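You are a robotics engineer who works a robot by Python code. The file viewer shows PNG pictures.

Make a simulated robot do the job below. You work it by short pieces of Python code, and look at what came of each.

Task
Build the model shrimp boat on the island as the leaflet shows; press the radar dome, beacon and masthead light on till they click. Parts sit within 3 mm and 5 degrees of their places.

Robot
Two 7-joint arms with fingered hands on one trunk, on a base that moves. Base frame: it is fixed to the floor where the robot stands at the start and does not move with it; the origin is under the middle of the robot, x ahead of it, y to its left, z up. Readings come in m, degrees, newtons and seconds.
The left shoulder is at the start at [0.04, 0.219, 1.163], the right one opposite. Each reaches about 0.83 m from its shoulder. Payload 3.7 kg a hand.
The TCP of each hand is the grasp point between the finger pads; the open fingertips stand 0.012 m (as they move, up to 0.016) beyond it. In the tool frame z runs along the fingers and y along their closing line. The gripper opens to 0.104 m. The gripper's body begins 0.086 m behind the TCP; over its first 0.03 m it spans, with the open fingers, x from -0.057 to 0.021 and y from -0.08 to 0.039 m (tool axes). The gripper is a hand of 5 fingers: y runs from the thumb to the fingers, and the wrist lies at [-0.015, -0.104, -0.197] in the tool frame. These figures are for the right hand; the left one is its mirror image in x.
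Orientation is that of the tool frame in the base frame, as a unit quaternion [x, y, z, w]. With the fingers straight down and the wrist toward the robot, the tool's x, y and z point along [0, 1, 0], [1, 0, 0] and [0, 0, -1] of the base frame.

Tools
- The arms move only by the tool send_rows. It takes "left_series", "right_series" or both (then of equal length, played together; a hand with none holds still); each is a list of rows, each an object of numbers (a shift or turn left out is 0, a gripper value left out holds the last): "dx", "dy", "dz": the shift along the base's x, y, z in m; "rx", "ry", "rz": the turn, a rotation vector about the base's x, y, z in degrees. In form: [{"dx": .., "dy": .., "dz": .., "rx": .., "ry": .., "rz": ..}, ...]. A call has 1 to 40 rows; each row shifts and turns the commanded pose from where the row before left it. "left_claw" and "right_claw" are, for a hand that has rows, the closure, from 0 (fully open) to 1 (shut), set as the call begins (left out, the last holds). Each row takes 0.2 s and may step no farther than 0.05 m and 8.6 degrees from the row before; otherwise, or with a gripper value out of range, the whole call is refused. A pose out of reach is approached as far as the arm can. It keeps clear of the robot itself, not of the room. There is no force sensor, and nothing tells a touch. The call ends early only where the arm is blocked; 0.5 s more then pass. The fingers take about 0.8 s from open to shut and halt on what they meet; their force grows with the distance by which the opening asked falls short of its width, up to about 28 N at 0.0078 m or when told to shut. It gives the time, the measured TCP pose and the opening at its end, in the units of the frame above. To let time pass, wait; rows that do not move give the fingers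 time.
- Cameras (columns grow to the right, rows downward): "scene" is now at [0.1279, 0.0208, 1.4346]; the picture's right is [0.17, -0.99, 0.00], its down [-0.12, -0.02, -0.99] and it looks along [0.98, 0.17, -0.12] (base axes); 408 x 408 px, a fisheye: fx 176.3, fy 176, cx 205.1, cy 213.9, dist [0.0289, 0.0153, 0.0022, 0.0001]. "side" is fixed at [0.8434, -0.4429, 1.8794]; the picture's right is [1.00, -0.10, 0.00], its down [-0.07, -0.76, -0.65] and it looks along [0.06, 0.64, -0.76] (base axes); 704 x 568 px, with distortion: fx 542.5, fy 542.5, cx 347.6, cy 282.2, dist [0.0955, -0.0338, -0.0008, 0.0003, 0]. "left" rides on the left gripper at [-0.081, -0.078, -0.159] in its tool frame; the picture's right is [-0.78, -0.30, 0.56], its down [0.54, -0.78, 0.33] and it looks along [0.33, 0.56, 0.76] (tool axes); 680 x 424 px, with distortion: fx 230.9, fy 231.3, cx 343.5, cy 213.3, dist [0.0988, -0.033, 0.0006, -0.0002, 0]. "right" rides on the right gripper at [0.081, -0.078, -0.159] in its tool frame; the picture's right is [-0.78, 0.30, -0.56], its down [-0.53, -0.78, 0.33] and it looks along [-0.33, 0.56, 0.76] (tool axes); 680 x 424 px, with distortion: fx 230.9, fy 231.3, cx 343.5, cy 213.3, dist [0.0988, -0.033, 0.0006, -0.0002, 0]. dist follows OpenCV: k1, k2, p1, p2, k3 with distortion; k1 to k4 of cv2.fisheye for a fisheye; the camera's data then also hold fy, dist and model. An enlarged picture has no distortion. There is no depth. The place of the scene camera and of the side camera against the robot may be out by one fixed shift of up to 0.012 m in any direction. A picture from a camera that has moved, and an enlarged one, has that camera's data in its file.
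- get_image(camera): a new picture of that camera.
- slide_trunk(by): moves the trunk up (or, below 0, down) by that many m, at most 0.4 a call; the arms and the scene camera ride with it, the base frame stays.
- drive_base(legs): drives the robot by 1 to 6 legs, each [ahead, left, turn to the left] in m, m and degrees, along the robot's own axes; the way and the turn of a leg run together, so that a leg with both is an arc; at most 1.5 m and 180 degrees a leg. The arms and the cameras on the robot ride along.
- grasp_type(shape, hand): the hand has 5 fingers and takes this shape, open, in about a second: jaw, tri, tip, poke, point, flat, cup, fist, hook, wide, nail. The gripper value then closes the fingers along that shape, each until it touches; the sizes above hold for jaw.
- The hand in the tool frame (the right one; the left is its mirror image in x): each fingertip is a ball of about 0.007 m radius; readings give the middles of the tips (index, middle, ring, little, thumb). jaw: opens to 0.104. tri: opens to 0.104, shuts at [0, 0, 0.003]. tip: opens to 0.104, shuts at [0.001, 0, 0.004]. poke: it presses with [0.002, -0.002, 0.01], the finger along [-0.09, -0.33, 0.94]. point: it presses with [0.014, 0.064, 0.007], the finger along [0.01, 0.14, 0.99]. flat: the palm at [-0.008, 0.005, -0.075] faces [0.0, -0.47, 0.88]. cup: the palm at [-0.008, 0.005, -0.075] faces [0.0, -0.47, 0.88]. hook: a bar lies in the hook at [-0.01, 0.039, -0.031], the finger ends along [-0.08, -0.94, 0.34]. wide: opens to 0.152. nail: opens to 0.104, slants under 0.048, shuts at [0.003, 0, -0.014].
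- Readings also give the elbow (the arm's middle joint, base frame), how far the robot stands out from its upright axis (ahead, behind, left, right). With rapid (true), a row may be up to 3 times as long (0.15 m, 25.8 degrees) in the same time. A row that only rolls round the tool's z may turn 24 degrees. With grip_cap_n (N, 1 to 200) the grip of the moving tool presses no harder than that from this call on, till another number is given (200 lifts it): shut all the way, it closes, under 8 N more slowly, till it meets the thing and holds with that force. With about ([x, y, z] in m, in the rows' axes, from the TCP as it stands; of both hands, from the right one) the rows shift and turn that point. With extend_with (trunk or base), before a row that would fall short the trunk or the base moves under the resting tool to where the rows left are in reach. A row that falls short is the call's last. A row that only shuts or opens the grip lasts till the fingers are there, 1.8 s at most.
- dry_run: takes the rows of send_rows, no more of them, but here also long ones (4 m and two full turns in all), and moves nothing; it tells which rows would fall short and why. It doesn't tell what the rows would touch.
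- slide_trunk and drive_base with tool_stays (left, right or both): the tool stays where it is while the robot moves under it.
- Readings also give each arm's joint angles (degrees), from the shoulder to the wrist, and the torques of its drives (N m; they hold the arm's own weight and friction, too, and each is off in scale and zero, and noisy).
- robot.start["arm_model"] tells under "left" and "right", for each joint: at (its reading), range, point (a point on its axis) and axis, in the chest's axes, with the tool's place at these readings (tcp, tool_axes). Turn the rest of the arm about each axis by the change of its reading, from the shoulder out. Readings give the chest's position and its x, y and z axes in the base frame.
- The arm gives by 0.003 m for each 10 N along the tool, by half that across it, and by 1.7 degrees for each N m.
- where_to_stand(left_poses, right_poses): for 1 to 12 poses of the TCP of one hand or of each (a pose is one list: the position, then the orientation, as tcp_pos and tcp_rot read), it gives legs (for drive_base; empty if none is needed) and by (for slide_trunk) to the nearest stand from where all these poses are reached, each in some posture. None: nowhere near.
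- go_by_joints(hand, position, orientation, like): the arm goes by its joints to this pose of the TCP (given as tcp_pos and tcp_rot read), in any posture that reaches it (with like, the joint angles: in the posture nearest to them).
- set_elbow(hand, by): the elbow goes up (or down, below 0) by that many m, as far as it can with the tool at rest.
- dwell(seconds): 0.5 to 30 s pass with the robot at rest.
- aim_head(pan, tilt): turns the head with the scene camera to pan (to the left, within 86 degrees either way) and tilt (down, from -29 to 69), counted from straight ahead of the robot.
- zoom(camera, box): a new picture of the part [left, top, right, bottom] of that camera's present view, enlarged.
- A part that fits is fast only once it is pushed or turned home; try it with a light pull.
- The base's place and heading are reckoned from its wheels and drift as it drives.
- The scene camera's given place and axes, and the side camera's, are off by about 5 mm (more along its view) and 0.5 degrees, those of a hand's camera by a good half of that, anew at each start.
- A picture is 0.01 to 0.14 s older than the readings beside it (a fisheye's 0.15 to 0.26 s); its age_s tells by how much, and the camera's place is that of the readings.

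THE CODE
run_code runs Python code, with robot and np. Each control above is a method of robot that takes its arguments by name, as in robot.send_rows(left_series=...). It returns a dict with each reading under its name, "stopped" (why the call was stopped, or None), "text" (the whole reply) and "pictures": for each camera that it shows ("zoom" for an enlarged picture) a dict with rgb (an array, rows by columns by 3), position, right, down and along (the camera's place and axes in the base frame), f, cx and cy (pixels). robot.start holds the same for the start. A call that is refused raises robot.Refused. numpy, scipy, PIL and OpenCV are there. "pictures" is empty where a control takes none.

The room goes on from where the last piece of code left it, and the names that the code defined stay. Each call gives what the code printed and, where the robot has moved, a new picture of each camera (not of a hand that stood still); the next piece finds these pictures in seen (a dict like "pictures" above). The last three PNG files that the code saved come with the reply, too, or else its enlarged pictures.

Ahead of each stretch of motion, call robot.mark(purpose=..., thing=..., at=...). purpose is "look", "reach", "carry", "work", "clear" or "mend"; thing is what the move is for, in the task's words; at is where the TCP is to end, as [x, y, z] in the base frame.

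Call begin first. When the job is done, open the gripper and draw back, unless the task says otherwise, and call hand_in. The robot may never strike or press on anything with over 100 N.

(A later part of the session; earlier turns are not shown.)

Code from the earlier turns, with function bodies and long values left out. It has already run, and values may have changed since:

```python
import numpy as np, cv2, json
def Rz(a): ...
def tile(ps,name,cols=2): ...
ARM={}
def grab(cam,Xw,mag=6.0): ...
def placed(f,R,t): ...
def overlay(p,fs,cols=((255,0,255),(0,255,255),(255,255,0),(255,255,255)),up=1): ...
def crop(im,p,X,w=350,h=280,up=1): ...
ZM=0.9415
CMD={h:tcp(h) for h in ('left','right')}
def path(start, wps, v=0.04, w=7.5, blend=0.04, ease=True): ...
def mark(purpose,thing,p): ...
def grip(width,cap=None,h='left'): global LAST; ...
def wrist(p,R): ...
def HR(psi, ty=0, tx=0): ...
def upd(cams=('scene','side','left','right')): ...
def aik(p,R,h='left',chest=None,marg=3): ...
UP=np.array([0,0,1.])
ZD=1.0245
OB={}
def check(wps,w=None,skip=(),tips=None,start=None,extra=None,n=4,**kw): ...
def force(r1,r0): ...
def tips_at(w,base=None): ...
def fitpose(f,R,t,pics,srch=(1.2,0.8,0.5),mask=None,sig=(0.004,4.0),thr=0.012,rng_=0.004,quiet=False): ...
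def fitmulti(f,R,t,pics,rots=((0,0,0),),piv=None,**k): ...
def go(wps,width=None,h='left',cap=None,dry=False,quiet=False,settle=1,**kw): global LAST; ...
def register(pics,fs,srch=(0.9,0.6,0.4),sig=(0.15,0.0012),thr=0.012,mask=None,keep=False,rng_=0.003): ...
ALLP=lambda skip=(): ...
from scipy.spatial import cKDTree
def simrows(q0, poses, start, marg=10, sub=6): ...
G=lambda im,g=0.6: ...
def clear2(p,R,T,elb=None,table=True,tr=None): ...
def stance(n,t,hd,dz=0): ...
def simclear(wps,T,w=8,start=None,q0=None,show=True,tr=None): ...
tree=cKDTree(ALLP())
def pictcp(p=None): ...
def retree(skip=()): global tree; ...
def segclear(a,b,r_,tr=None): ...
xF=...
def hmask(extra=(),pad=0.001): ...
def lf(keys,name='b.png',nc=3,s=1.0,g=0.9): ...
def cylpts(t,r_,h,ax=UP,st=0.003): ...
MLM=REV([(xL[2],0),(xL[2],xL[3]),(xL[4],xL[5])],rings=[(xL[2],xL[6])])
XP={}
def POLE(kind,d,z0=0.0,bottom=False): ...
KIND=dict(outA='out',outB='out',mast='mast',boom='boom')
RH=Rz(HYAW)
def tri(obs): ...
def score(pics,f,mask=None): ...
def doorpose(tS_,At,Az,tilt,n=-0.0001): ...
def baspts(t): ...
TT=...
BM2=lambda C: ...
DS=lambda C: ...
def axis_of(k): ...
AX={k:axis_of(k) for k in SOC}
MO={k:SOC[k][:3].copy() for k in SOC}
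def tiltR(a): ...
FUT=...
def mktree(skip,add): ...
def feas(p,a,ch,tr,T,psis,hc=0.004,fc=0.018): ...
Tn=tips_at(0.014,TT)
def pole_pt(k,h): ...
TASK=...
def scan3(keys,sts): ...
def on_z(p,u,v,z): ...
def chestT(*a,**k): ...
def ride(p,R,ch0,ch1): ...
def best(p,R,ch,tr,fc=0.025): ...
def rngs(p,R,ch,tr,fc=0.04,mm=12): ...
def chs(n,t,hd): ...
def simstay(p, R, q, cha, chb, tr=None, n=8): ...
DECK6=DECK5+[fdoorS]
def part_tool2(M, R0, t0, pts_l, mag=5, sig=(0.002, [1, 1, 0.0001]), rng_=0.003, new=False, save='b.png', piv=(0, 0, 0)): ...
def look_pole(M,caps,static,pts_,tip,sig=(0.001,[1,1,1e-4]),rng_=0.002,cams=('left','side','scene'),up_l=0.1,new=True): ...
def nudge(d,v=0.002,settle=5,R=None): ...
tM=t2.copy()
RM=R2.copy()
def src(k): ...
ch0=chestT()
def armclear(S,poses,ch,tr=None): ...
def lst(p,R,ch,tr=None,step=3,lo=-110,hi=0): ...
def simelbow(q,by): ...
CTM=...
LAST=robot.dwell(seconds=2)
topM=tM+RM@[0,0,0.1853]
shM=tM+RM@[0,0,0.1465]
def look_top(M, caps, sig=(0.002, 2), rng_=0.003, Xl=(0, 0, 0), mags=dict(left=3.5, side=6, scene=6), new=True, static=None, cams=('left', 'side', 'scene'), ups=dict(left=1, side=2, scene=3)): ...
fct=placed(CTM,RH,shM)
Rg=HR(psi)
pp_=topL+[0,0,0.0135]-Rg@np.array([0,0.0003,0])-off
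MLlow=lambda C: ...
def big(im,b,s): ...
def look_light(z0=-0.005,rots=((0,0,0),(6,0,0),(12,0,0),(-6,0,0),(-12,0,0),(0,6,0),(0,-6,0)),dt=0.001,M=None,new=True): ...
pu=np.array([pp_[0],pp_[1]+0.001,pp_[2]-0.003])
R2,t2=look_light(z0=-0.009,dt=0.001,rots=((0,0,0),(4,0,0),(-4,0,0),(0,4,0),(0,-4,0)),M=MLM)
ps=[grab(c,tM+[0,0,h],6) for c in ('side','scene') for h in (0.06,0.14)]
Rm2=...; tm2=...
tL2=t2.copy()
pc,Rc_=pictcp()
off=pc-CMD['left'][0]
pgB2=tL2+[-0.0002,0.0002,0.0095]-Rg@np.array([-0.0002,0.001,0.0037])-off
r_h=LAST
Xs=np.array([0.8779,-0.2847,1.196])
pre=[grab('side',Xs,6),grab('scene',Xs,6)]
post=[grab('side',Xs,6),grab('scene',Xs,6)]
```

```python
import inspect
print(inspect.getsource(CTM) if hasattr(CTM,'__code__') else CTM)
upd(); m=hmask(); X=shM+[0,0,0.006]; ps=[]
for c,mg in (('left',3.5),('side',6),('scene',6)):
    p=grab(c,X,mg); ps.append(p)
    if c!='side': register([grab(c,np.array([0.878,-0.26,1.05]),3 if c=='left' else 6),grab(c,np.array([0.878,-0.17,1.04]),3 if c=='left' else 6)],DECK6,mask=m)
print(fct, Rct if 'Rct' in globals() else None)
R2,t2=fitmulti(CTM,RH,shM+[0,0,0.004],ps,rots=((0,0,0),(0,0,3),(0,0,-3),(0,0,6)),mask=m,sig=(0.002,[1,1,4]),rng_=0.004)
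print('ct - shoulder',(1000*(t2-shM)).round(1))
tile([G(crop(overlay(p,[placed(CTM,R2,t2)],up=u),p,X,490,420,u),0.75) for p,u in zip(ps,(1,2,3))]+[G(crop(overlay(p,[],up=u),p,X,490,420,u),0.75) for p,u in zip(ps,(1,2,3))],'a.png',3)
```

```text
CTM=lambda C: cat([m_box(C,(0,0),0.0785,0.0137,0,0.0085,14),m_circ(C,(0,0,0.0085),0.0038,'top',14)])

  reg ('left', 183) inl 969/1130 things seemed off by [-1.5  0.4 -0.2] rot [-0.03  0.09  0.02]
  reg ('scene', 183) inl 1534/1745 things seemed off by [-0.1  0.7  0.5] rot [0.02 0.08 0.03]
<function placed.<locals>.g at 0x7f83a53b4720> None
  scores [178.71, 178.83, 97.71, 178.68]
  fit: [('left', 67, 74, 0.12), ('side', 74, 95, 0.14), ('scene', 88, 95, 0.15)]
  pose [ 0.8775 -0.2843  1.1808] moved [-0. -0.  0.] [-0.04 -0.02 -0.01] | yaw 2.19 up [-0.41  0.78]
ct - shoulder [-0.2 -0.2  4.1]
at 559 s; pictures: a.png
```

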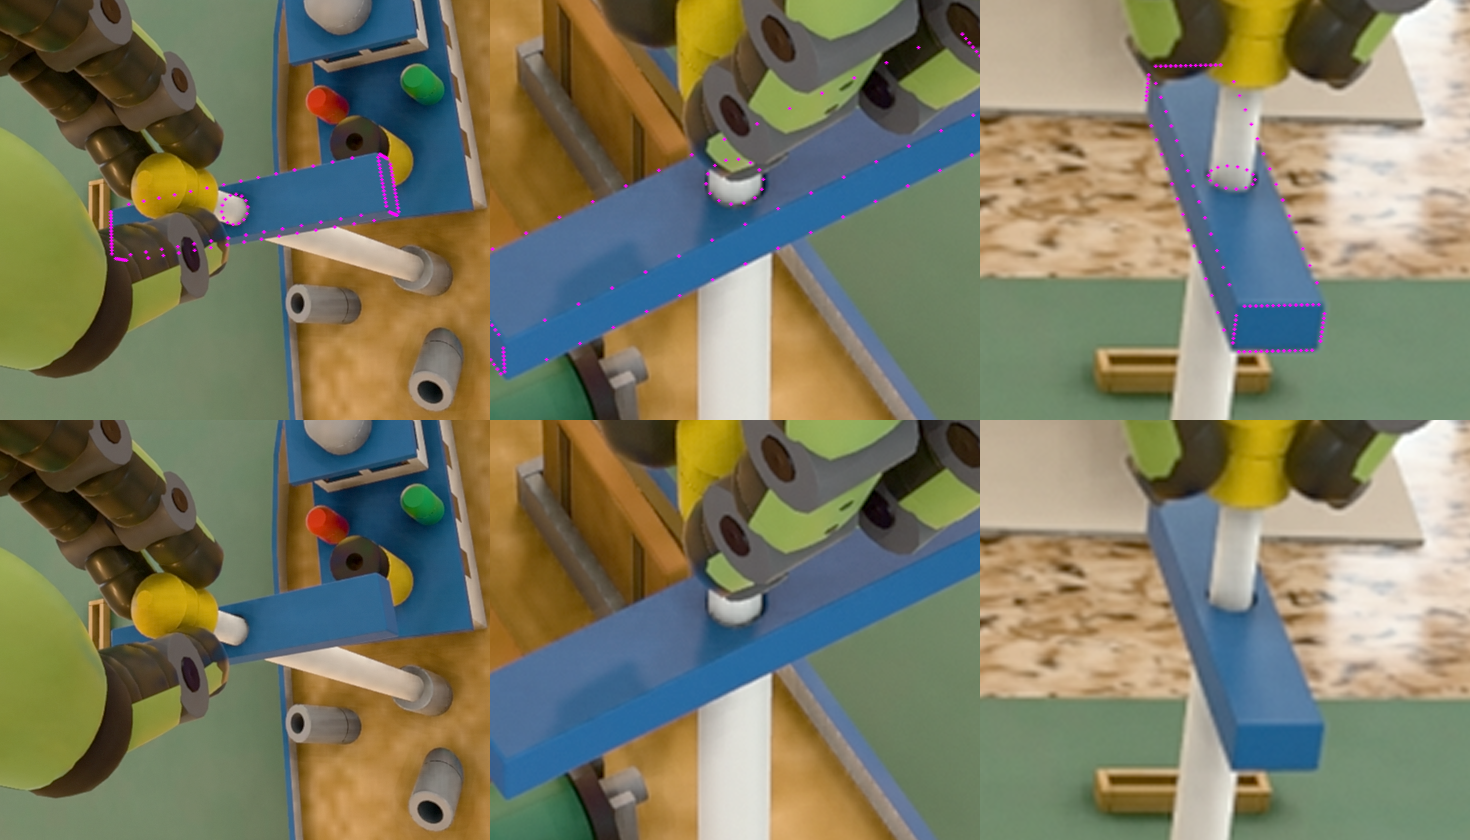

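```python
Rg2=Rz(-2.6)@Rg
mark('carry','mast with crosstree and masthead light',pgB2)
go([(pgB2-[0,0,0.0003],Rg2,0.0015)],w=1.0,settle=5)
def look_ct(z=0.0):
    upd(); m=hmask(); X=shM+[0,0,0.006]; ps=[]
    for c,mg in (('left',3.5),('side',6),('scene',6)):
        p=grab(c,X,mg); ps.append(p)
        if c!='side': register([grab(c,np.array([0.878,-0.26,1.05]),3 if c=='left' else 6),grab(c,np.array([0.878,-0.17,1.04]),3 if c=='left' else 6)],DECK6,mask=m)
    R2,t2=fitmulti(CTM,RH,shM+[0,0,z],ps,rots=((0,0,0),(0,0,3),(0,0,-3)),mask=m,sig=(0.002,[1,1,4]),rng_=0.004)
    print('ct - shoulder',(1000*(t2-shM)).round(1))
    tile([G(crop(overlay(p,[placed(CTM,R2,t2)],up=u),p,X,490,420,u),0.75) for p,u in zip(ps,(1,2,3))],'a.png',3); return R2,t2
Rc2,tc2=look_ct()
```

```text
t 560.6 stopped None | tcp [ 0.8766 -0.2843  1.2189] err mm [-1.5 -1.6 -0.1] deg [-0.11  0.03 -0.04] | w 0.0054 | q [61, 80, -17, 108, 93, -97, 10] elbow [0.825 0.022 1.215] chest z 1.2173
  reg ('left', 184) inl 974/1118 things seemed off by [-1.7 -0.7  0.9] rot [-0.03  0.09  0.06]
  reg ('scene', 184) inl 1524/1745 things seemed off by [-0.1  0.7  0.5] rot [0.02 0.08 0.03]
  scores [184.24, 184.1, 184.33]
  fit: [('left', 70, 75, 0.12), ('side', 76, 94, 0.11), ('scene', 94, 100, 0.14)]
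  pose [ 0.8778 -0.2844  1.1772] moved [-0. -0. -0.] [-0.1   0.01  0.  ] | yaw -0.18 up [-0.07  0.86]
ct - shoulder [ 0.1 -0.2  0.5]
at 561 s; pictures: scene, left, side, a.png
```

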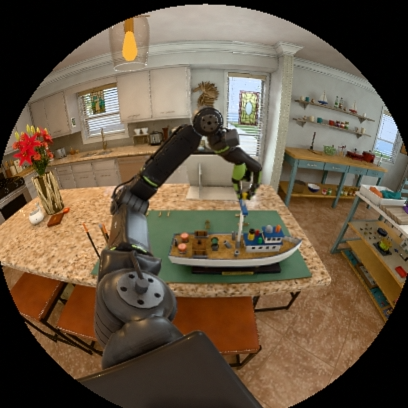

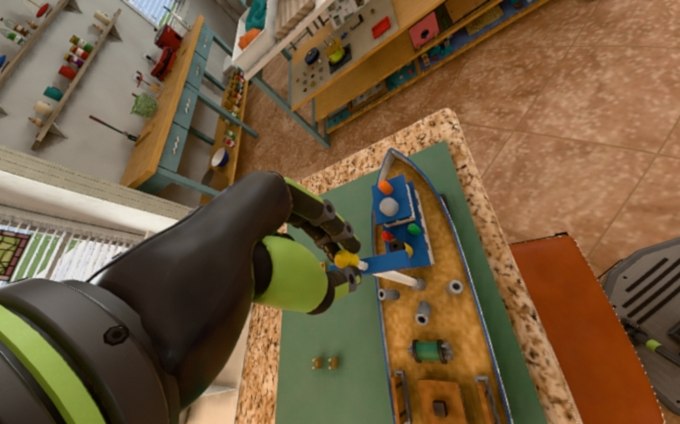

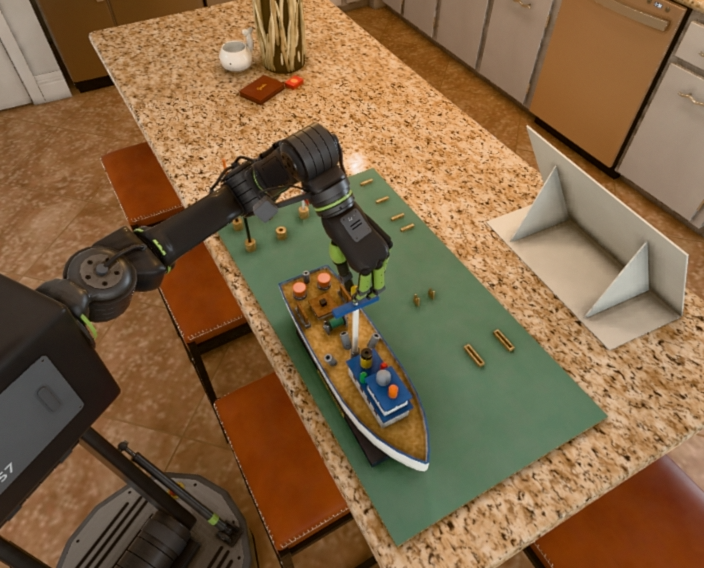

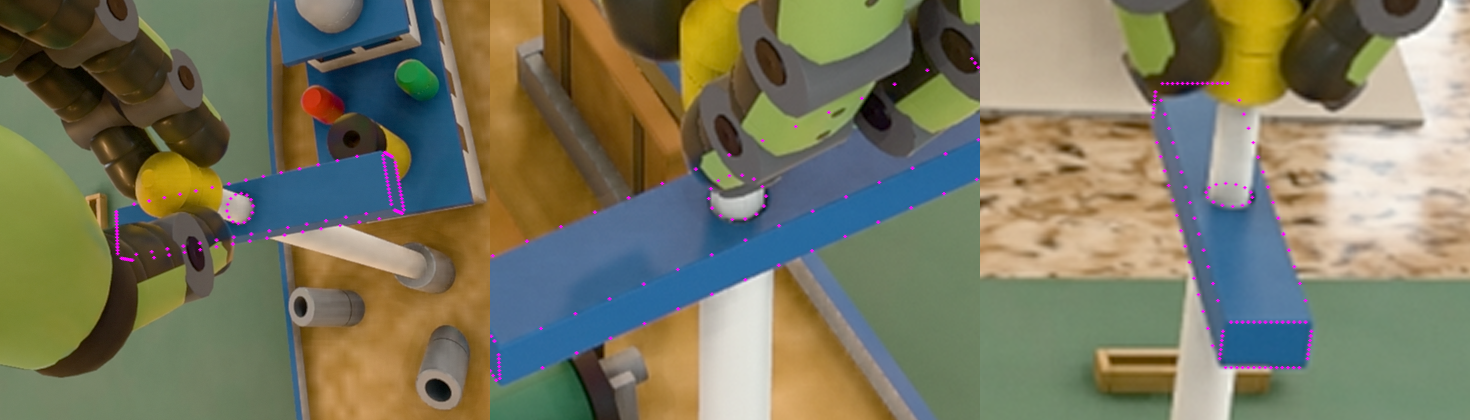

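```python
mark('clear','masthead light',CMD['left'][0])
grip(0.021)
Rc2,tc2=look_ct()
RL3,tL3=look_light(z0=-0.0095,rots=((0,0,0),(3,0,0),(-3,0,0)),dt=0.0,new=False)
```

```text
t 562.0 stopped None | tcp [ 0.8767 -0.2844  1.2185] err mm [-1.3 -1.7 -0.5] deg [ 0.    0.15 -0.04] | w 0.0196 | q [61, 80, -17, 108, 93, -97, 10] elbow [0.825 0.026 1.213] chest z 1.2173
tips [[-0.0089, 0.0171, 0.0039], [0.0094, 0.0173, 0.0045], [0.0251, -0.0072, -0.0562], [0.0376, -0.0071, -0.0629], [0.0002, -0.0192, 0.0027]]
  reg ('left', 185) inl 970/1121 things seemed off by [-1.7 -0.6  0.9] rot [-0.02  0.1   0.05]
  reg ('scene', 185) inl 1534/1748 things seemed off by [-0.1  0.7  0.5] rot [0.02 0.07 0.03]
  scores [181.95, 181.84, 182.12]
  fit: [('left', 73, 77, 0.12), ('side', 70, 82, 0.11), ('scene', 97, 103, 0.14)]
  pose [ 0.8777 -0.2854  1.1771] moved [-0.  0. -0.] [0.01 0.02 0.  ] | yaw -0.20 up [0.11 0.  ]
ct - shoulder [-0.  -1.2  0.4]
  reg ('left', 185) inl 963/1117 things seemed off by [-1.8 -0.7  0.9] rot [-0.    0.11  0.04]
  reg ('scene', 185) inl 1533/1743 things seemed off by [-0.3  0.5  0.6] rot [-0.03  0.08  0.02]
  scores [44.87, 43.67, 43.88]
  fit: [('left', 18, 20, 0.07), ('side', 14, 16, 0.08), ('scene', 27, 31, 0.24)]
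  pose [ 0.8774 -0.2851  1.2069] moved [-0. -0. -0.] [-0.2   0.03  0.  ] | yaw -0.00 up [-0.8  -0.23]
light-top of mast [-0.3 -1.1 -8.6]
at 562 s; pictures: scene, left, side, a.png
```

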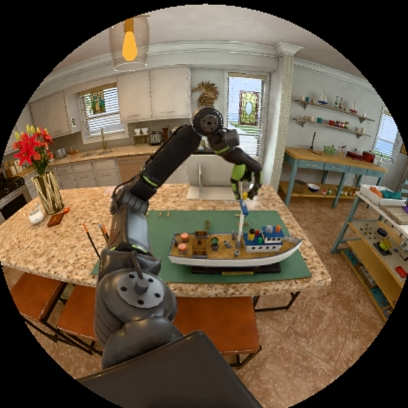

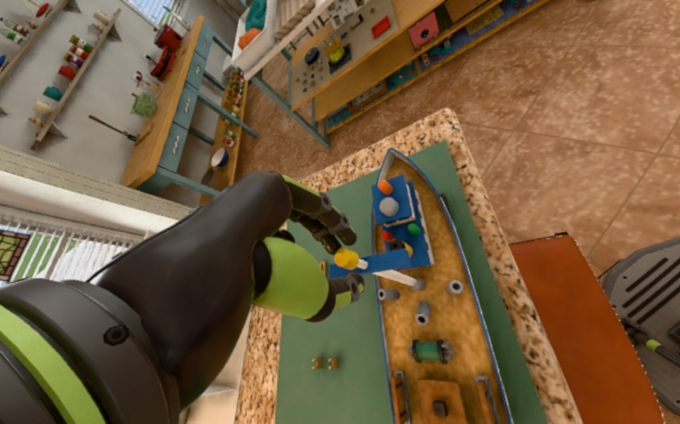

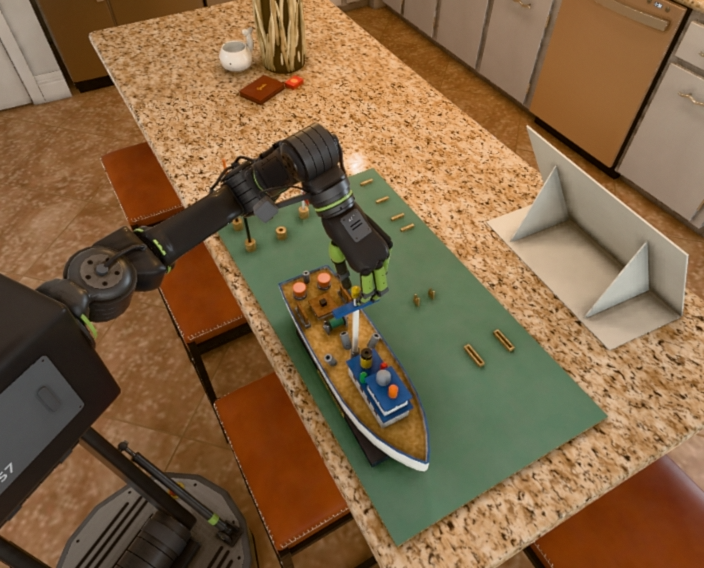

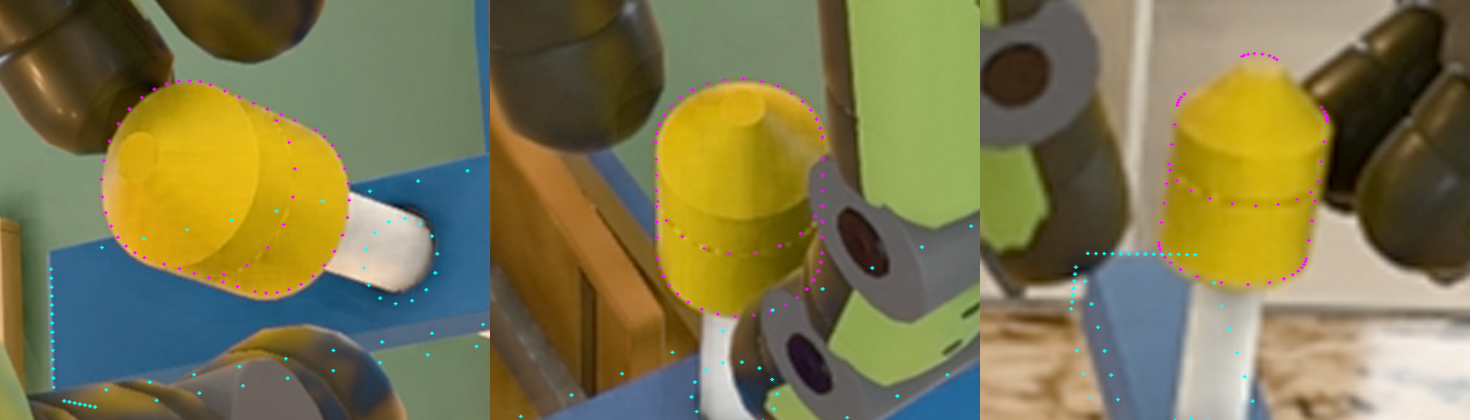

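```python
print({k:(MO[k].round(4),AX[k].round(3)) for k in MO})
print('tM',tM,'RM',RM[:,2],'tL2',tL2,'topM',topM,'shM',shM)
print(XP, KIND)
print(sorted(OB.keys()))
print(list(FUT.keys()) if isinstance(FUT,dict) else FUT)
print(TASK.keys())
lf([(2,1),(2,2),(2,3)],s=0.72)
```

```text
{'mast': (array([ 0.8779, -0.2847,  1.0507]), array([-0.,  0.,  1.])), 'port': (array([ 0.9273, -0.2752,  1.0487]), array([ 0.359, -0.006,  0.933])), 'stbd': (array([ 0.8286, -0.2746,  1.0489]), array([-0.375,  0.003,  0.927])), 'boom': (array([ 0.8781, -0.2413,  1.0469]), array([0.005, 0.533, 0.846]))}
tM [ 0.8776 -0.2846  1.0302] RM [0.0005 0.0034 1.    ] tL2 [ 0.8781 -0.285   1.206 ] topM [ 0.8777 -0.284   1.2155] shM [ 0.8777 -0.2841  1.1767]
{'outA': array([0.8346, 0.1402, 0.002 , 0.0089, 0.0036, 0.1645, 0.1994, 0.0029]), 'outB': array([0.8334, 0.219 , 0.0021, 0.0064, 0.0036, 0.1657, 0.2011, 0.0028]), 'mast': array([0.9134, 0.1412, 0.0028, 0.0054, 0.005 , 0.1465, 0.1853, 0.0035]), 'boom': array([0.9124, 0.2205, 0.0019, 0.0075, 0.0042, 0.1263, 0.138 , 0.0061])} {'outA': 'out', 'outB': 'out', 'mast': 'mast', 'boom': 'boom'}
['basP', 'basS', 'beacon', 'boomH', 'boomH_rod', 'brk0.86', 'brk0.90', 'coam', 'ct', 'deck', 'dh', 'dome', 'door1_stand', 'door2_stand', 'doorP', 'doorS', 'flagH', 'flagH_rod', 'flagcloth', 'flagsock', 'funnel', 'green', 'hatch', 'leaflet', 'mast', 'mastH', 'outA', 'outA_rod', 'outB', 'outB_rod', 'peg1', 'peg2', 'peg3', 'red', 'rim', 'ringP', 'ringS', 'roof', 'skirt', 'slotP', 'slotS', 'sock_boom', 'sock_mast', 'sock_port', 'sock_stbd', 'stand', 'strip0', 'strip1', 'strip2', 'strip3', 'wh', 'winch', 'winchrest', 'wr']
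['mast', 'ct', 'ml', 'port', 'stbd', 'boom']
dict_keys(['slot', 'mastpick', 'mast', 'ctpick', 'ct', 'mlpick', 'ml', 'outA', 'outB', 'port', 'stbd', 'boompick', 'boom', 'flagpick', 'flag'])
at 562 s; pictures: b.png
```

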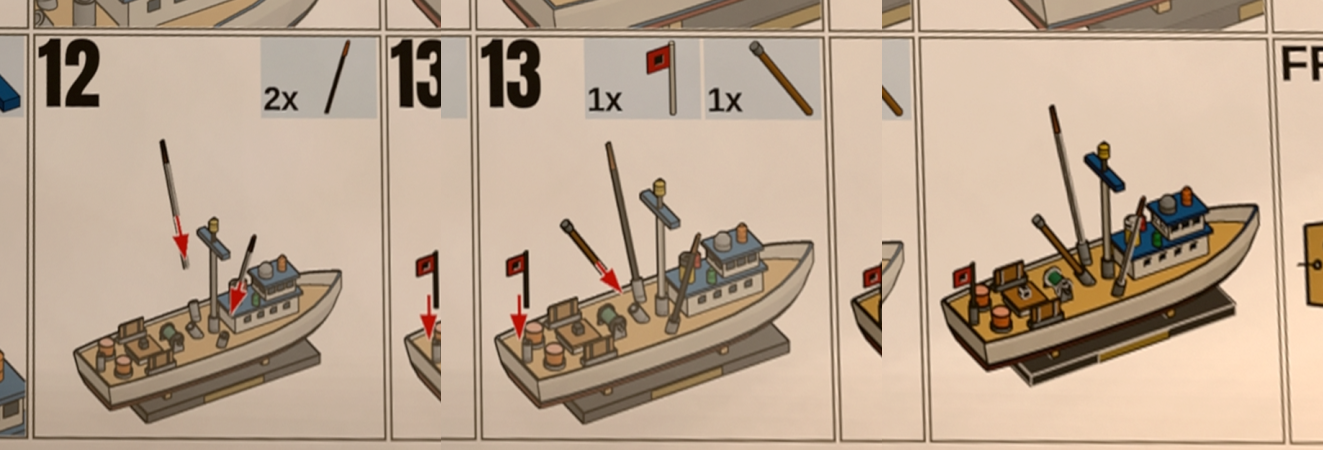

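```python
print(np.degrees(ARM['left']['lim']).round())
for k in ['outA','outB','port','stbd','boompick','boom','flagpick','flag']: print(k,TASK[k])
print(xF)
print(chestT(), ch0)
print(Tn)
print(LAST['text'][:2500])
```

```text
[[ -66.  170.]
 [ -23.  147.]
 [-147.  147.]
 [   2.  144.]
 [-164.  164.]
 [-115.  115.]
 [-172.  172.]]
outA ([array([0.8346, 0.1402, 1.0935]), array([0.8346, 0.1402, 1.1265])], array([0., 0., 1.]), range(-150, 61, 30))
outB ([array([0.8334, 0.219 , 1.0935]), array([0.8334, 0.219 , 1.1265])], array([0., 0., 1.]), range(-150, 61, 30))
port ([array([ 0.9732, -0.276 ,  1.1682]), array([ 0.9865, -0.2762,  1.2027])], array([ 0.3586, -0.0062,  0.9335]), range(-150, 61, 30))
stbd ([array([ 0.7806, -0.2742,  1.1676]), array([ 0.7668, -0.2741,  1.2019])], array([-0.3745,  0.0031,  0.9272]), range(-150, 61, 30))
boompick ([array([0.9124, 0.2205, 1.0465]), array([0.9124, 0.2205, 1.0815])], array([0., 0., 1.]), range(-150, 61, 30))
boom ([array([ 0.8785, -0.1971,  1.1171]), array([ 0.8787, -0.1774,  1.1484])], array([0.0054, 0.5327, 0.8463]), range(-150, 61, 30))
flagpick ([array([0.9914, 0.17  , 1.0135])], array([0., 0., 1.]), [4])
flag ([array([ 0.879 , -0.066 ,  1.0995])], array([0., 0., 1.]), [180, 0])
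[ 0.9914  0.1823 -1.5011  0.0326 -0.0008  0.0837  0.0548  0.0796  0.027 ]
(array([ 0.3356, -0.1806,  1.2252]), array([[ 0.5524,  0.8336,  0.0012],
       [-0.8336,  0.5524, -0.0007],
       [-0.0012, -0.0006,  1.    ]])) (array([ 0.3366, -0.1815,  1.2221]), array([[ 0.9397,  0.3419,  0.002 ],
       [-0.3419,  0.9397, -0.0019],
       [-0.0026,  0.0011,  1.    ]]))
[[-0.0087  0.014   0.0036]
 [ 0.0084  0.0142  0.0042]
 [ 0.0247 -0.0062 -0.0571]
 [ 0.0372 -0.0071 -0.0645]
 [ 0.     -0.014   0.0033]]
time_s: 562.0
left_tcp_pos: [0.9542, 0.1895, 1.2109]
left_tcp_rot: [0.959, 0.282, -0.001, 0.0]
left_gripper_width: 0.0196
left_shape: tri
left_fingertips: [[-0.0089, 0.0171, 0.0039], [0.0094, 0.0173, 0.0045], [0.0251, -0.0072, -0.0562], [0.0376, -0.0071, -0.0629], [0.0002, -0.0192, 0.0027]]
left_joint angles: [61.1, 79.9, -17.2, 108.5, 92.9, -97.1, 10.0]
left_joint torques: [6.06, 4.64, 3.81, -0.82, 0.02, 1.0, 0.04]
left_elbow: [0.8198, 0.4796, 1.2051]
right_tcp_pos: [0.4414, -0.3247, 1.3173]
right_tcp_rot: [0.766, 0.629, 0.081, 0.102]
right_gripper_width: 0.1037
right_shape: jaw
right_fingertips: [[0.0058, 0.0578, 0.0041], [-0.0112, 0.0596, 0.0041], [-0.0279, 0.0587, -0.0004], [-0.0431, 0.0575, -0.0192], [-0.0003, -0.0593, 0.0019]]
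right_joint angles: [133.8, 84.4, -77.2, 112.5, -66.9, 86.9, -170.4]
right_joint torques: [3.87, -6.02, 3.87, -1.37, -0.12, -1.02, -0.01]
right_elbow: [0.1012, -0.3047, 1.2552]
left joints allow a turn about the tool's z of: [80.0, -50.0]
trunk travel left (down, up): [-0.455, 0.016]
robot x, y, heading: [0.3959, 0.1435, -41.2]
stands out: [0.451, 0.303, 0.598, 0.597]
chest position: [0.3959, 0.145, 1.2173]
chest axes: [[0.7541, -0.6567, -0.0008], [0.6567, 0.7541, -0.0002], [0.0007, -0.0004, 1.0]]
head pan, tilt: [58.0, 33.1]
at 562 s; pictures: none, as the robot has not moved
```

```python
tL3=np.array(tL3); OB['ml']=cylpts(tL3,0.0071,0.02); retree()
def polepts(k,L,r_): return cylpts(MO[k]-0.0205*AX[k],r_,L,AX[k])
FP={'port':polepts('port',0.2,0.0036),'stbd':polepts('stbd',0.2,0.0036),'boom':np.vstack([polepts('boom',0.138,0.0042),cylpts(MO['boom']+0.1055*AX['boom'],0.0061,0.012,AX['boom'])])}
def mktree(skip,add): return cKDTree(np.vstack([ALLP(skip)]+[FP[k] for k in add]))
trF=mktree(('outA_rod','outB_rod','boomH_rod','flagH_rod','flagcloth'),('port','stbd','boom'))
trF2=mktree(('outA_rod','outB_rod','flagH_rod','flagcloth'),('port','stbd'))
cF=np.degrees(xF[2]); pFp=np.array([xF[0]+0.067*xF[3],xF[1],ZM+0.070])+0.015*np.array([np.cos(xF[2]),np.sin(xF[2]),0]); pFs=np.array([0.8791,-0.079+0.015,ZD+0.006+0.070])
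def best(p,R,ch,tr,fc=0.02):
    W=wrist(np.array(p),R); sh=ch[0]+ch[1]@np.array([0.04,0.219,0]); d,o=aik(np.array(p),R,chest=ch)
    o=[x for x in o if x[1][5]<0 and x[2][2]>1.05 and -150<x[0]<30 and x[1][0]>-20 and min(segclear(W,x[2],0.048,tr),segclear(x[2],sh,0.05,tr))>fc]
    return max(o,key=lambda x:x[3]) if o else None
for (n_,t_,hd) in [(0.335,-0.18,-25),(0.335,-0.18,-40),(0.335,-0.18,-10),(0.335,-0.10,-25),(0.335,-0.10,-40),(0.335,-0.10,-56)]:
    ch=stance(n_,t_,hd); print(n_,t_,hd)
    for s in (90,-90):
        row=[]
        for ty in (-60,-45,-30,-15,0,15,30,45,60):
            a=best(pFp,HR(cF+s,ty),ch,trF); b=best(pFs,HR(89.6+s,ty),ch,trF)
            row.append('%d:%s/%s'%(ty,'%d'%a[3] if a else '.','%d'%b[3] if b else '.'))
        print('   pick psi %d'%(cF+s),' '.join(row))
```

```text
0.335 -0.18 -25
   pick psi 3 -60:49/. -45:55/. -30:59/. -15:58/. 0:58/5 15:48/9 30:40/10 45:32/8 60:24/5
   pick psi -176 -60:./25 -45:./22 -30:./21 -15:./21 0:./22 15:./24 30:./19 45:./13 60:./.
0.335 -0.18 -40
   pick psi 3 -60:43/. -45:34/. -30:36/. -15:35/. 0:34/7 15:38/12 30:43/12 45:41/10 60:29/6
   pick psi -176 -60:./20 -45:./16 -30:./14 -15:./13 0:./12 15:./14 30:./16 45:./. 60:./.
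0.335 -0.18 -10
   pick psi 3 -60:38/. -45:49/. -30:59/. -15:64/. 0:58/. 15:51/. 30:43/3 45:36/. 60:29/.
   pick psi -176 -60:./34 -45:./33 -30:./32 -15:./33 0:./35 15:./32 30:./26 45:./20 60:./.
0.335 -0.1 -25
   pick psi 3 -60:57/. -45:63/. -30:58/. -15:54/. 0:51/7 15:42/11 30:33/13 45:26/14 60:19/13
   pick psi -176 -60:./20 -45:./20 -30:./21 -15:./23 0:./27 15:./26 30:./19 45:./14 60:./.
0.335 -0.1 -40
   pick psi 3 -60:38/. -45:31/. -30:33/. -15:35/3 0:39/8 15:40/12 30:39/16 45:21/16 60:14/15
   pick psi -176 -60:./13 -45:./11 -30:./11 -15:./13 0:./15 15:./17 30:./11 45:./7 60:./.
0.335 -0.1 -56
   pick psi 3 -60:34/. -45:30/. -30:21/. -15:21/10 0:25/14 15:29/16 30:25/15 45:32/15 60:31/13
   pick psi -176 -60:./10 -45:./8 -30:./6 -15:./5 0:./6 15:./9 30:./12 45:./15 60:./.
at 562 s; pictures: none, as the robot has not moved
```

```python
def lst2(p,R,ch,tr,step=3,mm=3):
    W=wrist(np.array(p),R); d,o=aik(np.array(p),R,chest=ch); o=[x for x in o if x[1][5]<0 and x[2][2]>1.05 and x[1][0]>-20 and x[3]>mm]; o.sort(key=lambda x:(x[1][1]>90,x[0])); sh=ch[0]+ch[1]@np.array([0.04,0.219,0])
    for x in o[::step]: print('  phi %d'%x[0],x[1].round().astype(int).tolist(),'m %d'%x[3],'el',x[2].round(3),'c %d'%(1000*segclear(W,x[2],0.048,tr)),'cu %d'%(1000*segclear(x[2],sh,0.05,tr)))
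for st_ in [(0.335,-0.18,-25),(0.335,-0.11,-30)]:
    ch=stance(*st_); print(st_)
    for ty in (20,35):
        print(' place ty',ty); lst2(pFs,HR(179.6,ty),ch,trF)
    print(' pick'); lst2(pFp,HR(4,30),ch,trF,step=6,mm=15)
print(HR(179.6,30)[:,2], wrist(pFs,HR(179.6,30)))
```

```text
(0.335, -0.18, -25)
 place ty 20
  phi -81 [109, 54, -109, 65, 139, -111, -145] m 3 el [0.741 0.14  1.279] c 193 cu 274
  phi -72 [116, 52, -122, 65, 145, -108, -149] m 6 el [0.738 0.135 1.301] c 193 cu 286
  phi -63 [122, 49, -135, 65, 151, -105, -154] m 9 el [0.735 0.126 1.322] c 193 cu 295
  phi 27 [125, 6, 143, 65, -144, -108, 158] m 4 el [ 0.723 -0.071  1.386] c 180 cu 214
  phi 36 [122, 3, 135, 65, -138, -111, 154] m 3 el [ 0.724 -0.091  1.374] c 174 cu 192
 place ty 35
  phi -93 [96, 60, -90, 65, 139, -111, -150] m 3 el [0.732 0.167 1.237] c 209 cu 238
  phi -84 [105, 60, -106, 65, 145, -108, -154] m 6 el [0.73  0.167 1.26 ] c 213 cu 261
  phi -75 [113, 58, -120, 65, 151, -105, -159] m 9 el [0.728 0.162 1.283] c 215 cu 283
  phi -66 [120, 55, -134, 65, 157, -103, -163] m 6 el [0.726 0.154 1.305] c 215 cu 299
 pick
  phi -135 [27, 53, 0, 92, 13, -93, 9] m 21 el [0.665 0.184 1.057] c 110 cu 135
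  phi -117 [31, 65, -16, 92, 25, -89, 21] m 26 el [0.662 0.222 1.109] c 141 cu 165
  phi -99 [50, 76, -47, 92, 36, -82, 33] m 33 el [0.663 0.242 1.17 ] c 155 cu 210
  phi -81 [105, 78, -114, 92, 46, -73, 43] m 32 el [0.667 0.243 1.233] c 155 cu 260
  phi 51 [112, 0, 123, 92, -77, -17, -92] m 22 el [ 0.738 -0.112  1.33 ] c 149 cu 147
  phi 69 [101, -6, 109, 92, -73, -30, -83] m 17 el [ 0.739 -0.144  1.275] c 93 cu 91
  phi 108 [74, -7, 78, 92, -59, -57, -66] m 15 el [ 0.73  -0.149  1.138] c 73 cu 80
  phi 126 [63, -3, 63, 92, -51, -68, -57] m 19 el [ 0.721 -0.121  1.082] c 47 cu 59
(0.335, -0.11, -30)
 place ty 20
  phi -96 [95, 55, -85, 69, 131, -112, -131] m 3 el [0.772 0.176 1.24 ] c 193 cu 231
  phi -87 [104, 55, -100, 69, 137, -108, -135] m 7 el [0.769 0.177 1.264] c 193 cu 256
  phi -78 [112, 53, -114, 69, 143, -104, -139] m 10 el [0.765 0.174 1.288] c 193 cu 278
  phi -69 [119, 51, -127, 69, 149, -102, -144] m 13 el [0.761 0.168 1.311] c 193 cu 298
  phi -59 [124, 48, -139, 69, 156, -99, -149] m 8 el [0.757 0.158 1.333] c 193 cu 311
  phi 29 [125, 2, 141, 69, -138, -107, 161] m 6 el [ 0.721 -0.053  1.39 ] c 184 cu 232
  phi 39 [122, -1, 133, 69, -132, -111, 157] m 4 el [ 0.72  -0.073  1.376] c 178 cu 208
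 place ty 35
  phi -111 [76, 59, -58, 71, 128, -112, -135] m 3 el [0.761 0.197 1.188] c 183 cu 181
  phi -102 [86, 61, -73, 71, 134, -108, -139] m 7 el [0.759 0.205 1.212] c 207 cu 205
  phi -93 [96, 62, -90, 71, 140, -104, -143] m 10 el [0.757 0.208 1.237] c 214 cu 229
  phi -84 [106, 61, -106, 71, 147, -101, -148] m 14 el [0.755 0.207 1.262] c 215 cu 255
  phi -75 [115, 59, -122, 71, 153, -98, -153] m 11 el [0.752 0.203 1.287] c 215 cu 279
  phi -66 [123, 56, -135, 71, 159, -96, -158] m 4 el [0.749 0.195 1.31 ] c 215 cu 302
  phi 29 [124, 6, 139, 71, -131, -110, 149] m 4 el [ 0.733 -0.033  1.384] c 202 cu 243
 pick
  phi -129 [26, 56, -4, 98, 14, -99, 19] m 15 el [0.691 0.237 1.066] c 107 cu 116
  phi -111 [32, 68, -23, 98, 27, -95, 32] m 20 el [0.694 0.271 1.124] c 143 cu 160
  phi -93 [64, 78, -66, 98, 39, -87, 44] m 28 el [0.698 0.285 1.19 ] c 155 cu 214
  phi 42 [119, -1, 131, 98, -77, -7, -93] m 16 el [ 0.728 -0.074  1.361] c 155 cu 197
  phi 126 [61, -8, 62, 98, -55, -68, -53] m 15 el [ 0.708 -0.105  1.075] c 50 cu 70
[-0.0035 -0.5    -0.866 ] [0.9842 0.0208 1.2786]
at 562 s; pictures: none, as the robot has not moved
```

```python
trP=mktree(('outA_rod',),()); trS=mktree(('outA_rod','outB_rod'),('port',)); trB=mktree(('outA_rod','outB_rod','boomH_rod'),('port','stbd')); trB0=mktree(('outB_rod','outA_rod'),('port',))
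GH=0.152
JOB={'outA':([np.array([0.8346,0.1402,ZM+GH]),np.array([0.8346,0.1402,ZM+GH+0.04])],UP,trP),
'port':([MO['port']+(GH-0.0205)*AX['port'],MO['port']+(GH+0.012)*AX['port'],MO['port']+(0.2)*AX['port']],AX['port'],trP),
'outB':([np.array([0.8334,0.219,ZM+GH]),np.array([0.8334,0.219,ZM+GH+0.04])],UP,trB0),
'stbd':([MO['stbd']+(GH-0.0205)*AX['stbd'],MO['stbd']+(0.2)*AX['stbd']],AX['stbd'],trS),
'bpick':([np.array([0.9124,0.2205,ZM+0.11]),np.array([0.9124,0.2205,ZM+0.16])],UP,trB),
'boom':([MO['boom']+(0.11-0.0205)*AX['boom'],MO['boom']+(0.14)*AX['boom']],AX['boom'],trB)}
def best1(p,R,ch,tr,fc=0.025):
    W=wrist(np.array(p),R); sh=ch[0]+ch[1]@np.array([0.04,0.219,0]); d,o=aik(np.array(p),R,chest=ch)
    o=[x for x in o if x[1][5]<0 and x[2][2]>1.08 and -135<x[0]<-30 and x[1][0]>10 and min(segclear(W,x[2],0.048,tr),segclear(x[2],sh,0.05,tr))>fc]
    return max(x[3] for x in o) if o else -1
print('hand clearance')
PS=range(-120,61,20)
for k,(pp,a,tr) in JOB.items(): print(k,[(psi,round(1000*min(clear2(p,tiltR(a)@HR(psi),Tn,tr=tr)[0].min() for p in pp))) for psi in PS])
for st_ in [(0.335,-0.18,-25),(0.335,-0.14,-25),(0.335,-0.14,-15),(0.335,-0.11,-30),(0.335,-0.14,-35)]:
    ch=stance(*st_); print(st_,'flag',[ (ty,round(best1(pFs,HR(179.6,ty),ch,trF)),round(best1(pFp,HR(4,ty),ch,trF))) for ty in (20,30,40)])
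    for k,(pp,a,tr) in JOB.items(): print('  ',k,' '.join('%d:%d'%(psi,m) for psi in PS for m in [min(best1(p,tiltR(a)@HR(psi),ch,tr) for p in pp)] if m>5))
```

```text
hand clearance
outA [(-120, 36), (-100, 31), (-80, 32), (-60, 36), (-40, 40), (-20, 33), (0, 30), (20, 19), (40, 9), (60, 19)]
port [(-120, 36), (-100, 39), (-80, 44), (-60, 44), (-40, 40), (-20, 37), (0, 36), (20, 36), (40, 39), (60, 42)]
outB [(-120, 61), (-100, 61), (-80, 58), (-60, 53), (-40, 50), (-20, 47), (0, 48), (20, 47), (40, 49), (60, 54)]
stbd [(-120, 46), (-100, 45), (-80, 41), (-60, 37), (-40, 34), (-20, 32), (0, 34), (20, 33), (40, 35), (60, 38)]
bpick [(-120, 75), (-100, 71), (-80, 67), (-60, 64), (-40, 64), (-20, 64), (0, 64), (20, 67), (40, 70), (60, 74)]
boom [(-120, 54), (-100, 56), (-80, 56), (-60, 56), (-40, 57), (-20, 58), (0, 57), (20, 56), (40, 55), (60, 55)]
(0.335, -0.18, -25) flag [(20, 10, 46), (30, 10, 40), (40, 10, 34)]
   outA -100:21 -80:30 -60:38 -40:35 -20:27 0:21 20:17 40:17 60:21
   port 
   outB -100:15 -80:24 -60:33 -40:33 -20:30 0:29 20:26 40:24 60:26
   stbd -120:37 -100:29 -80:21 -60:15 -40:13 -20:14 0:18 20:19 40:13 60:6
   bpick -100:6 -80:17 -60:34 -40:45 -20:42 0:41 20:41 40:38 60:26
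   boom -120:30 -100:40 -80:44 -60:35 -40:28 -20:23 0:23 20:26 40:32 60:27
(0.335, -0.14, -25) flag [(20, 11, 42), (30, 12, 37), (40, 12, 31)]
   outA -120:8 -100:24 -80:33 -60:38 -40:30 -20:22 0:17 20:14 40:15
   port 
   outB -100:18 -80:27 -60:36 -40:34 -20:32 0:25 20:21 40:20 60:23
   stbd -120:43 -100:34 -80:26 -60:21 -40:19 -20:21 0:23 20:20 40:12 60:6
   bpick -100:11 -80:21 -60:37 -40:46 -20:43 0:40 20:36 40:36 60:10
   boom -120:33 -100:43 -80:44 -60:35 -40:29 -20:25 0:25 20:29 40:33 60:28
(0.335, -0.14, -15) flag [(20, 7, 45), (30, 8, 39), (40, 9, 35)]
   outA -120:14 -100:22 -80:32 -60:38 -40:35 -20:27 0:22 20:20 40:16 60:12
   port 
   outB -120:6 -100:15 -80:23 -60:38 -40:44 -20:36 0:29 20:25 40:14 60:8
   stbd -120:43 -100:43 -80:34 -60:29 -40:27 -20:28 0:27 20:20 40:14 60:7
   bpick -100:12 -80:26 -60:37 -40:45 -20:48 0:44 20:36 40:27 60:20
   boom -120:31 -100:42 -80:54 -60:44 -40:37 -20:34 0:34 20:38 40:38 60:33
(0.335, -0.11, -30) flag [(20, 13, 39), (30, 14, 33), (40, 15, 28)]
   outA -120:19 -100:25 -80:33 -60:33 -40:25 -20:17 0:12 20:10 40:12
   port 
   outB -120:13 -100:20 -80:29 -60:32 -40:28 -20:26 0:20 20:16 40:16 60:19
   stbd -120:43 -100:34 -80:26 -60:22 -40:20 -20:23 0:23 20:18 40:10
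   bpick -100:11 -80:29 -60:39 -40:39 -20:37 0:34 20:31 40:31 60:25
   boom -120:35 -100:46 -80:41 -60:32 -40:26 -20:23 0:24 20:28 40:32 60:24
(0.335, -0.14, -35) flag [(20, 11, 45), (30, 13, 38), (40, 14, 28)]
   outA -120:16 -100:23 -80:30 -60:27 -40:23 -20:19 0:13 20:10 40:11 60:14
   port -40:10 -20:19
   outB -120:11 -100:17 -80:26 -60:24 -40:20 -20:18 0:17 20:19 40:17 60:19
   stbd -120:34 -100:25 -80:18 -60:13 -40:11 -20:13 0:19 20:17 40:10
   bpick -100:16 -80:26 -60:36 -40:31 -20:27 0:27 20:29 40:31 60:29
   boom -120:33 -100:43 -80:36 -60:28 -40:21 -20:18 0:17 20:21 40:27 60:24
at 562 s; pictures: none, as the robot has not moved
```

```python
PS=range(-80,41,10)
for st_ in [(0.335,-0.18,-25),(0.335,-0.18,-32),(0.335,-0.15,-28),(0.335,-0.14,-35),(0.335,-0.11,-35),(0.335,-0.18,-40)]:
    ch=stance(*st_); print(st_,'flag',[ (ty,round(best1(pFs,HR(179.6,ty),ch,trF))) for ty in (20,30,40)])
    for gh in (0.145,0.155):
        pp=[MO['port']+(gh-0.0205)*AX['port'],MO['port']+(gh+0.010)*AX['port']]; a=AX['port']; sh=ch[0]+ch[1]@np.array([0.04,0.219,0])
        print('  ',gh,' '.join('%d:%d(%.3f)'%(psi,m,np.linalg.norm(wrist(pp[1],tiltR(a)@HR(psi))-sh)) for psi in PS for m in [min(best1(p,tiltR(a)@HR(psi),ch,trP) for p in pp)] if m>5))
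ch=stance(0.335,-0.18,-30); p=MO['port']+(0.16)*AX['port']; lst2(p,tiltR(AX['port'])@HR(-25),ch,trP,step=4)
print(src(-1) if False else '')
```

```text
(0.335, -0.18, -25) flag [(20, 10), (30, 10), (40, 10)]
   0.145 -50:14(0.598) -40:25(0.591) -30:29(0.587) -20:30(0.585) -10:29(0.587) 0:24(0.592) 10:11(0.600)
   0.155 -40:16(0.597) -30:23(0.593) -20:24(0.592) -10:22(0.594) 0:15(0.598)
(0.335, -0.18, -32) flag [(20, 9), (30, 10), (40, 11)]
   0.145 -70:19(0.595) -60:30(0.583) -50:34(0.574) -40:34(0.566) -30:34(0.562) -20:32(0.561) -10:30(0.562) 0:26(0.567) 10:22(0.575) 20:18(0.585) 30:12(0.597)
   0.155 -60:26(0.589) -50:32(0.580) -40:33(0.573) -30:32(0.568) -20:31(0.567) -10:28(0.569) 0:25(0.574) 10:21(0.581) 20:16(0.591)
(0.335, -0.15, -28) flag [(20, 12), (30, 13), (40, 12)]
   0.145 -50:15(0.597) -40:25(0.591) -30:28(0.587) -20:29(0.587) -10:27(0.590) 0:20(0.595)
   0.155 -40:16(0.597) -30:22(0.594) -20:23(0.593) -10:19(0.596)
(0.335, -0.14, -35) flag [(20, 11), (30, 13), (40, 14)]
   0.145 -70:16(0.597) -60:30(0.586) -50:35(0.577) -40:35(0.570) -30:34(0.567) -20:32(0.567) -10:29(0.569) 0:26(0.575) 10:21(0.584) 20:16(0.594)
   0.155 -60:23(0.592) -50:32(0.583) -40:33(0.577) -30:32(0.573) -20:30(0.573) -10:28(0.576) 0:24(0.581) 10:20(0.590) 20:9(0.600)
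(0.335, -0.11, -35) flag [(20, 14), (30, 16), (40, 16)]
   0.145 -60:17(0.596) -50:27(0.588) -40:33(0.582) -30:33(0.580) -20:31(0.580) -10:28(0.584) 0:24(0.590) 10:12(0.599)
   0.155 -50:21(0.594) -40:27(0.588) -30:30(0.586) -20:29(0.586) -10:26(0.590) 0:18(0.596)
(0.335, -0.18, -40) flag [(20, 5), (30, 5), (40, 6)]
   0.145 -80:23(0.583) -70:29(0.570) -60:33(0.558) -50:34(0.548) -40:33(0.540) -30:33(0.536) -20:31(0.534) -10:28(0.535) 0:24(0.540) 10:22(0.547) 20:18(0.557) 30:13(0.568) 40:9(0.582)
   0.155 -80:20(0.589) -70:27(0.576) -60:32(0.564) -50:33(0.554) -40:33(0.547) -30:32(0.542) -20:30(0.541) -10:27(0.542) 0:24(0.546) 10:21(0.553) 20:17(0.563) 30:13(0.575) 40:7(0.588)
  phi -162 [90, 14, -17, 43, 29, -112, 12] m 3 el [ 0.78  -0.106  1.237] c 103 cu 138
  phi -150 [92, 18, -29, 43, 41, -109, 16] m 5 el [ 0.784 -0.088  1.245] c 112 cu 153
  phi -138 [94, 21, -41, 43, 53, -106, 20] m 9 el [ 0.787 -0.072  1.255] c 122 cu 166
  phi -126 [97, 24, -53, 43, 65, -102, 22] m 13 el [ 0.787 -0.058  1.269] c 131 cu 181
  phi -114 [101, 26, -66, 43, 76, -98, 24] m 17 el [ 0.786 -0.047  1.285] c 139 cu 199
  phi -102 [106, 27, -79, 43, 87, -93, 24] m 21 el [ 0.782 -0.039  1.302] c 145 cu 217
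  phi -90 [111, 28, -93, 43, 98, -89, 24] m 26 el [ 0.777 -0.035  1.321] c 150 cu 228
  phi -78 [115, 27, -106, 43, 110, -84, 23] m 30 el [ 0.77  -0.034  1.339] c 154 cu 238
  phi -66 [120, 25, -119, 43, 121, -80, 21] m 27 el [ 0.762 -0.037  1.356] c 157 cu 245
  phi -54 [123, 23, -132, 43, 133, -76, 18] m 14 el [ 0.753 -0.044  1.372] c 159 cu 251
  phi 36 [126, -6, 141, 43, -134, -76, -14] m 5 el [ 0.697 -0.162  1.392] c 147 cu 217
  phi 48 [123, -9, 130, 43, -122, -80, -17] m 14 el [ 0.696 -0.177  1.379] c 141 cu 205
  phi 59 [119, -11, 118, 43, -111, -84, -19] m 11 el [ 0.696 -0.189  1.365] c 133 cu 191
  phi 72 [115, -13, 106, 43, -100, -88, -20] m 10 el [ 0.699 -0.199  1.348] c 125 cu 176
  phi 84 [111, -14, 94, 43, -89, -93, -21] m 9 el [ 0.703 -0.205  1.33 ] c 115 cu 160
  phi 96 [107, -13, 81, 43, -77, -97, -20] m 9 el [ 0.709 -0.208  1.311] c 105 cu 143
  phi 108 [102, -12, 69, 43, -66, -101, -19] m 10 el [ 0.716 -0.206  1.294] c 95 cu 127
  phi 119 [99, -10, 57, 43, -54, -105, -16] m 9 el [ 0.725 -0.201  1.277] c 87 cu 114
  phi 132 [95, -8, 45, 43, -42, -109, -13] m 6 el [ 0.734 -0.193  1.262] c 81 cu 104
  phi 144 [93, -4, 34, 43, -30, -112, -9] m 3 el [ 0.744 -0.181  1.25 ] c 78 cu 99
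at 562 s; pictures: none, as the robot has not moved
```

```python
chA=chestT(); chN=stance(0.335,-0.13,-35); Tn21=tips_at(0.021,TT)
p0,R0=CMD['left']; pUp=p0+[0,0,0.042]
check([(pUp,R0)],tips=Tn21)
simclear([(pUp,R0)],Tn21)
S=simrows(LAST['left_joint angles'],path(CMD['left'],[(pUp,R0)]),CMD['left']); qU,elU,wrU=S[-1]
for s in np.linspace(0,1,9):
    c=(chA[0]+(chN[0]-chA[0])*s,Rz(21.5*s)@chA[1]); pp,RR=ride(pUp,R0,chA,c); e=ride(elU,R0,chA,c)[0]; sh=c[0]+c[1]@np.array([0.04,0.219,0]); o,tb=clear2(pp,RR,Tn21,e)
    print('%.2f'%s,pp.round(3),'el',e.round(3),'hand %d fore %d upper %d elbow60 %d'%(1000*o[:-1].min(),1000*o[-1],1000*segclear(e,sh,0.05),1000*(tree.query(e)[0]-0.06)))
pR,RR_=pp,RR
pA=np.array([0.8346,0.1402,ZM+0.150])
for psi in (-75,-60): print('outA',psi); lst2(pA,HR(psi),chN,tree,step=3,mm=10)
```

```text
clearances mm (pose/4,capsule): [('ml', 2, 0, 1), ('mast', 10, 0, 1), ('ct', 33, 0, 3), ('funnel', 124, 0, 1)]
2 rows (hand,caps,forearm,table,joint): [(6, 1, 98, 222, 11), (24, 3, 110, 238, 9)]
  end q [80, 75, -29, 103, 92, -105, 11] elbow [0.838 0.002 1.228] wrist [ 0.861 -0.179  1.458]
0.00 [ 0.878 -0.283  1.261] el [0.838 0.002 1.228] hand 24 fore 110 upper 108 elbow60 98
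0.12 [ 0.882 -0.251  1.26 ] el [0.829 0.031 1.227] hand 23 fore 85 upper 83 elbow60 73
0.25 [ 0.885 -0.219  1.259] el [0.819 0.061 1.226] hand 42 fore 64 upper 62 elbow60 52
0.38 [ 0.887 -0.187  1.258] el [0.807 0.089 1.225] hand 69 fore 49 upper 47 elbow60 37
0.50 [ 0.887 -0.154  1.257] el [0.795 0.117 1.224] hand 96 fore 42 upper 40 elbow60 30
0.62 [ 0.886 -0.122  1.257] el [0.782 0.145 1.223] hand 123 fore 44 upper 42 elbow60 32
0.75 [ 0.885 -0.09   1.256] el [0.767 0.172 1.223] hand 153 fore 57 upper 55 elbow60 45
0.88 [ 0.881 -0.058  1.255] el [0.752 0.198 1.222] hand 183 fore 63 upper 61 elbow60 51
1.00 [ 0.877 -0.026  1.254] el [0.736 0.224 1.221] hand 177 fore 72 upper 70 elbow60 60
outA -75
  phi 12 [158, 26, 111, 103, -131, -72, -139] m 12 el [0.671 0.088 1.473] c 98 cu 279
  phi 21 [151, 23, 108, 103, -124, -77, -144] m 19 el [0.691 0.061 1.463] c 98 cu 273
  phi 29 [144, 22, 105, 103, -119, -84, -148] m 24 el [0.711 0.036 1.448] c 98 cu 264
  phi 39 [137, 20, 102, 103, -113, -90, -151] m 21 el [0.73  0.013 1.429] c 98 cu 254
  phi 48 [130, 19, 98, 103, -108, -97, -153] m 18 el [ 0.747 -0.006  1.405] c 98 cu 242
  phi 57 [123, 18, 94, 103, -103, -104, -155] m 11 el [ 0.763 -0.022  1.377] c 98 cu 227
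  phi -126 [138, 116, -102, 103, 106, -100, -44] m 15 el [0.593 0.312 1.125] c 80 cu 203
  phi -117 [122, 115, -94, 103, 111, -93, -46] m 21 el [0.579 0.324 1.155] c 88 cu 220
  phi -108 [106, 115, -86, 103, 116, -86, -49] m 28 el [0.567 0.333 1.187] c 93 cu 235
  phi -99 [91, 116, -78, 103, 122, -80, -53] m 30 el [0.558 0.336 1.221] c 96 cu 249
  phi -90 [77, 118, -71, 103, 128, -74, -57] m 28 el [0.551 0.336 1.256] c 98 cu 262
  phi -81 [64, 121, -66, 103, 135, -69, -62] m 26 el [0.548 0.33  1.29 ] c 98 cu 273
  phi -72 [53, 124, -62, 103, 143, -64, -68] m 21 el [0.548 0.32  1.324] c 98 cu 282
  phi -63 [42, 127, -60, 103, 151, -60, -75] m 12 el [0.551 0.306 1.357] c 98 cu 289
outA -60
  phi 12 [160, 23, 109, 109, -124, -64, -133] m 10 el [0.658 0.081 1.484] c 101 cu 288
  phi 21 [153, 21, 106, 109, -117, -71, -137] m 17 el [0.679 0.053 1.473] c 101 cu 281
  phi 29 [145, 19, 103, 109, -112, -78, -141] m 24 el [0.701 0.027 1.458] c 101 cu 273
  phi 39 [138, 18, 100, 109, -106, -85, -143] m 28 el [0.721 0.004 1.437] c 101 cu 263
  phi 48 [131, 17, 97, 109, -102, -92, -145] m 22 el [ 0.74  -0.015  1.412] c 101 cu 250
  phi 57 [123, 16, 93, 109, -97, -100, -146] m 15 el [ 0.757 -0.031  1.383] c 101 cu 236
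  phi -138 [152, 122, -106, 109, 94, -104, -29] m 10 el [0.598 0.293 1.083] c 80 cu 192
  phi -129 [139, 120, -100, 109, 99, -97, -29] m 18 el [0.58  0.311 1.11 ] c 89 cu 215
  phi -119 [125, 119, -94, 109, 103, -89, -31] m 25 el [0.563 0.325 1.14 ] c 95 cu 233
  phi -111 [110, 119, -87, 109, 108, -82, -33] m 27 el [0.549 0.335 1.173] c 99 cu 248
  phi -102 [96, 120, -80, 109, 114, -75, -36] m 26 el [0.538 0.34  1.208] c 101 cu 262
  phi -93 [83, 122, -74, 109, 120, -68, -39] m 25 el [0.53  0.34  1.244] c 101 cu 274
  phi -84 [70, 124, -69, 109, 126, -62, -44] m 23 el [0.525 0.336 1.28 ] c 101 cu 285
  phi -75 [59, 127, -66, 109, 134, -56, -50] m 20 el [0.524 0.326 1.316] c 101 cu 293
  phi -66 [49, 130, -63, 109, 143, -51, -57] m 17 el [0.526 0.313 1.351] c 101 cu 297
  phi -57 [39, 133, -62, 109, 154, -47, -65] m 10 el [0.531 0.295 1.383] c 101 cu 299
at 562 s; pictures: none, as the robot has not moved
```

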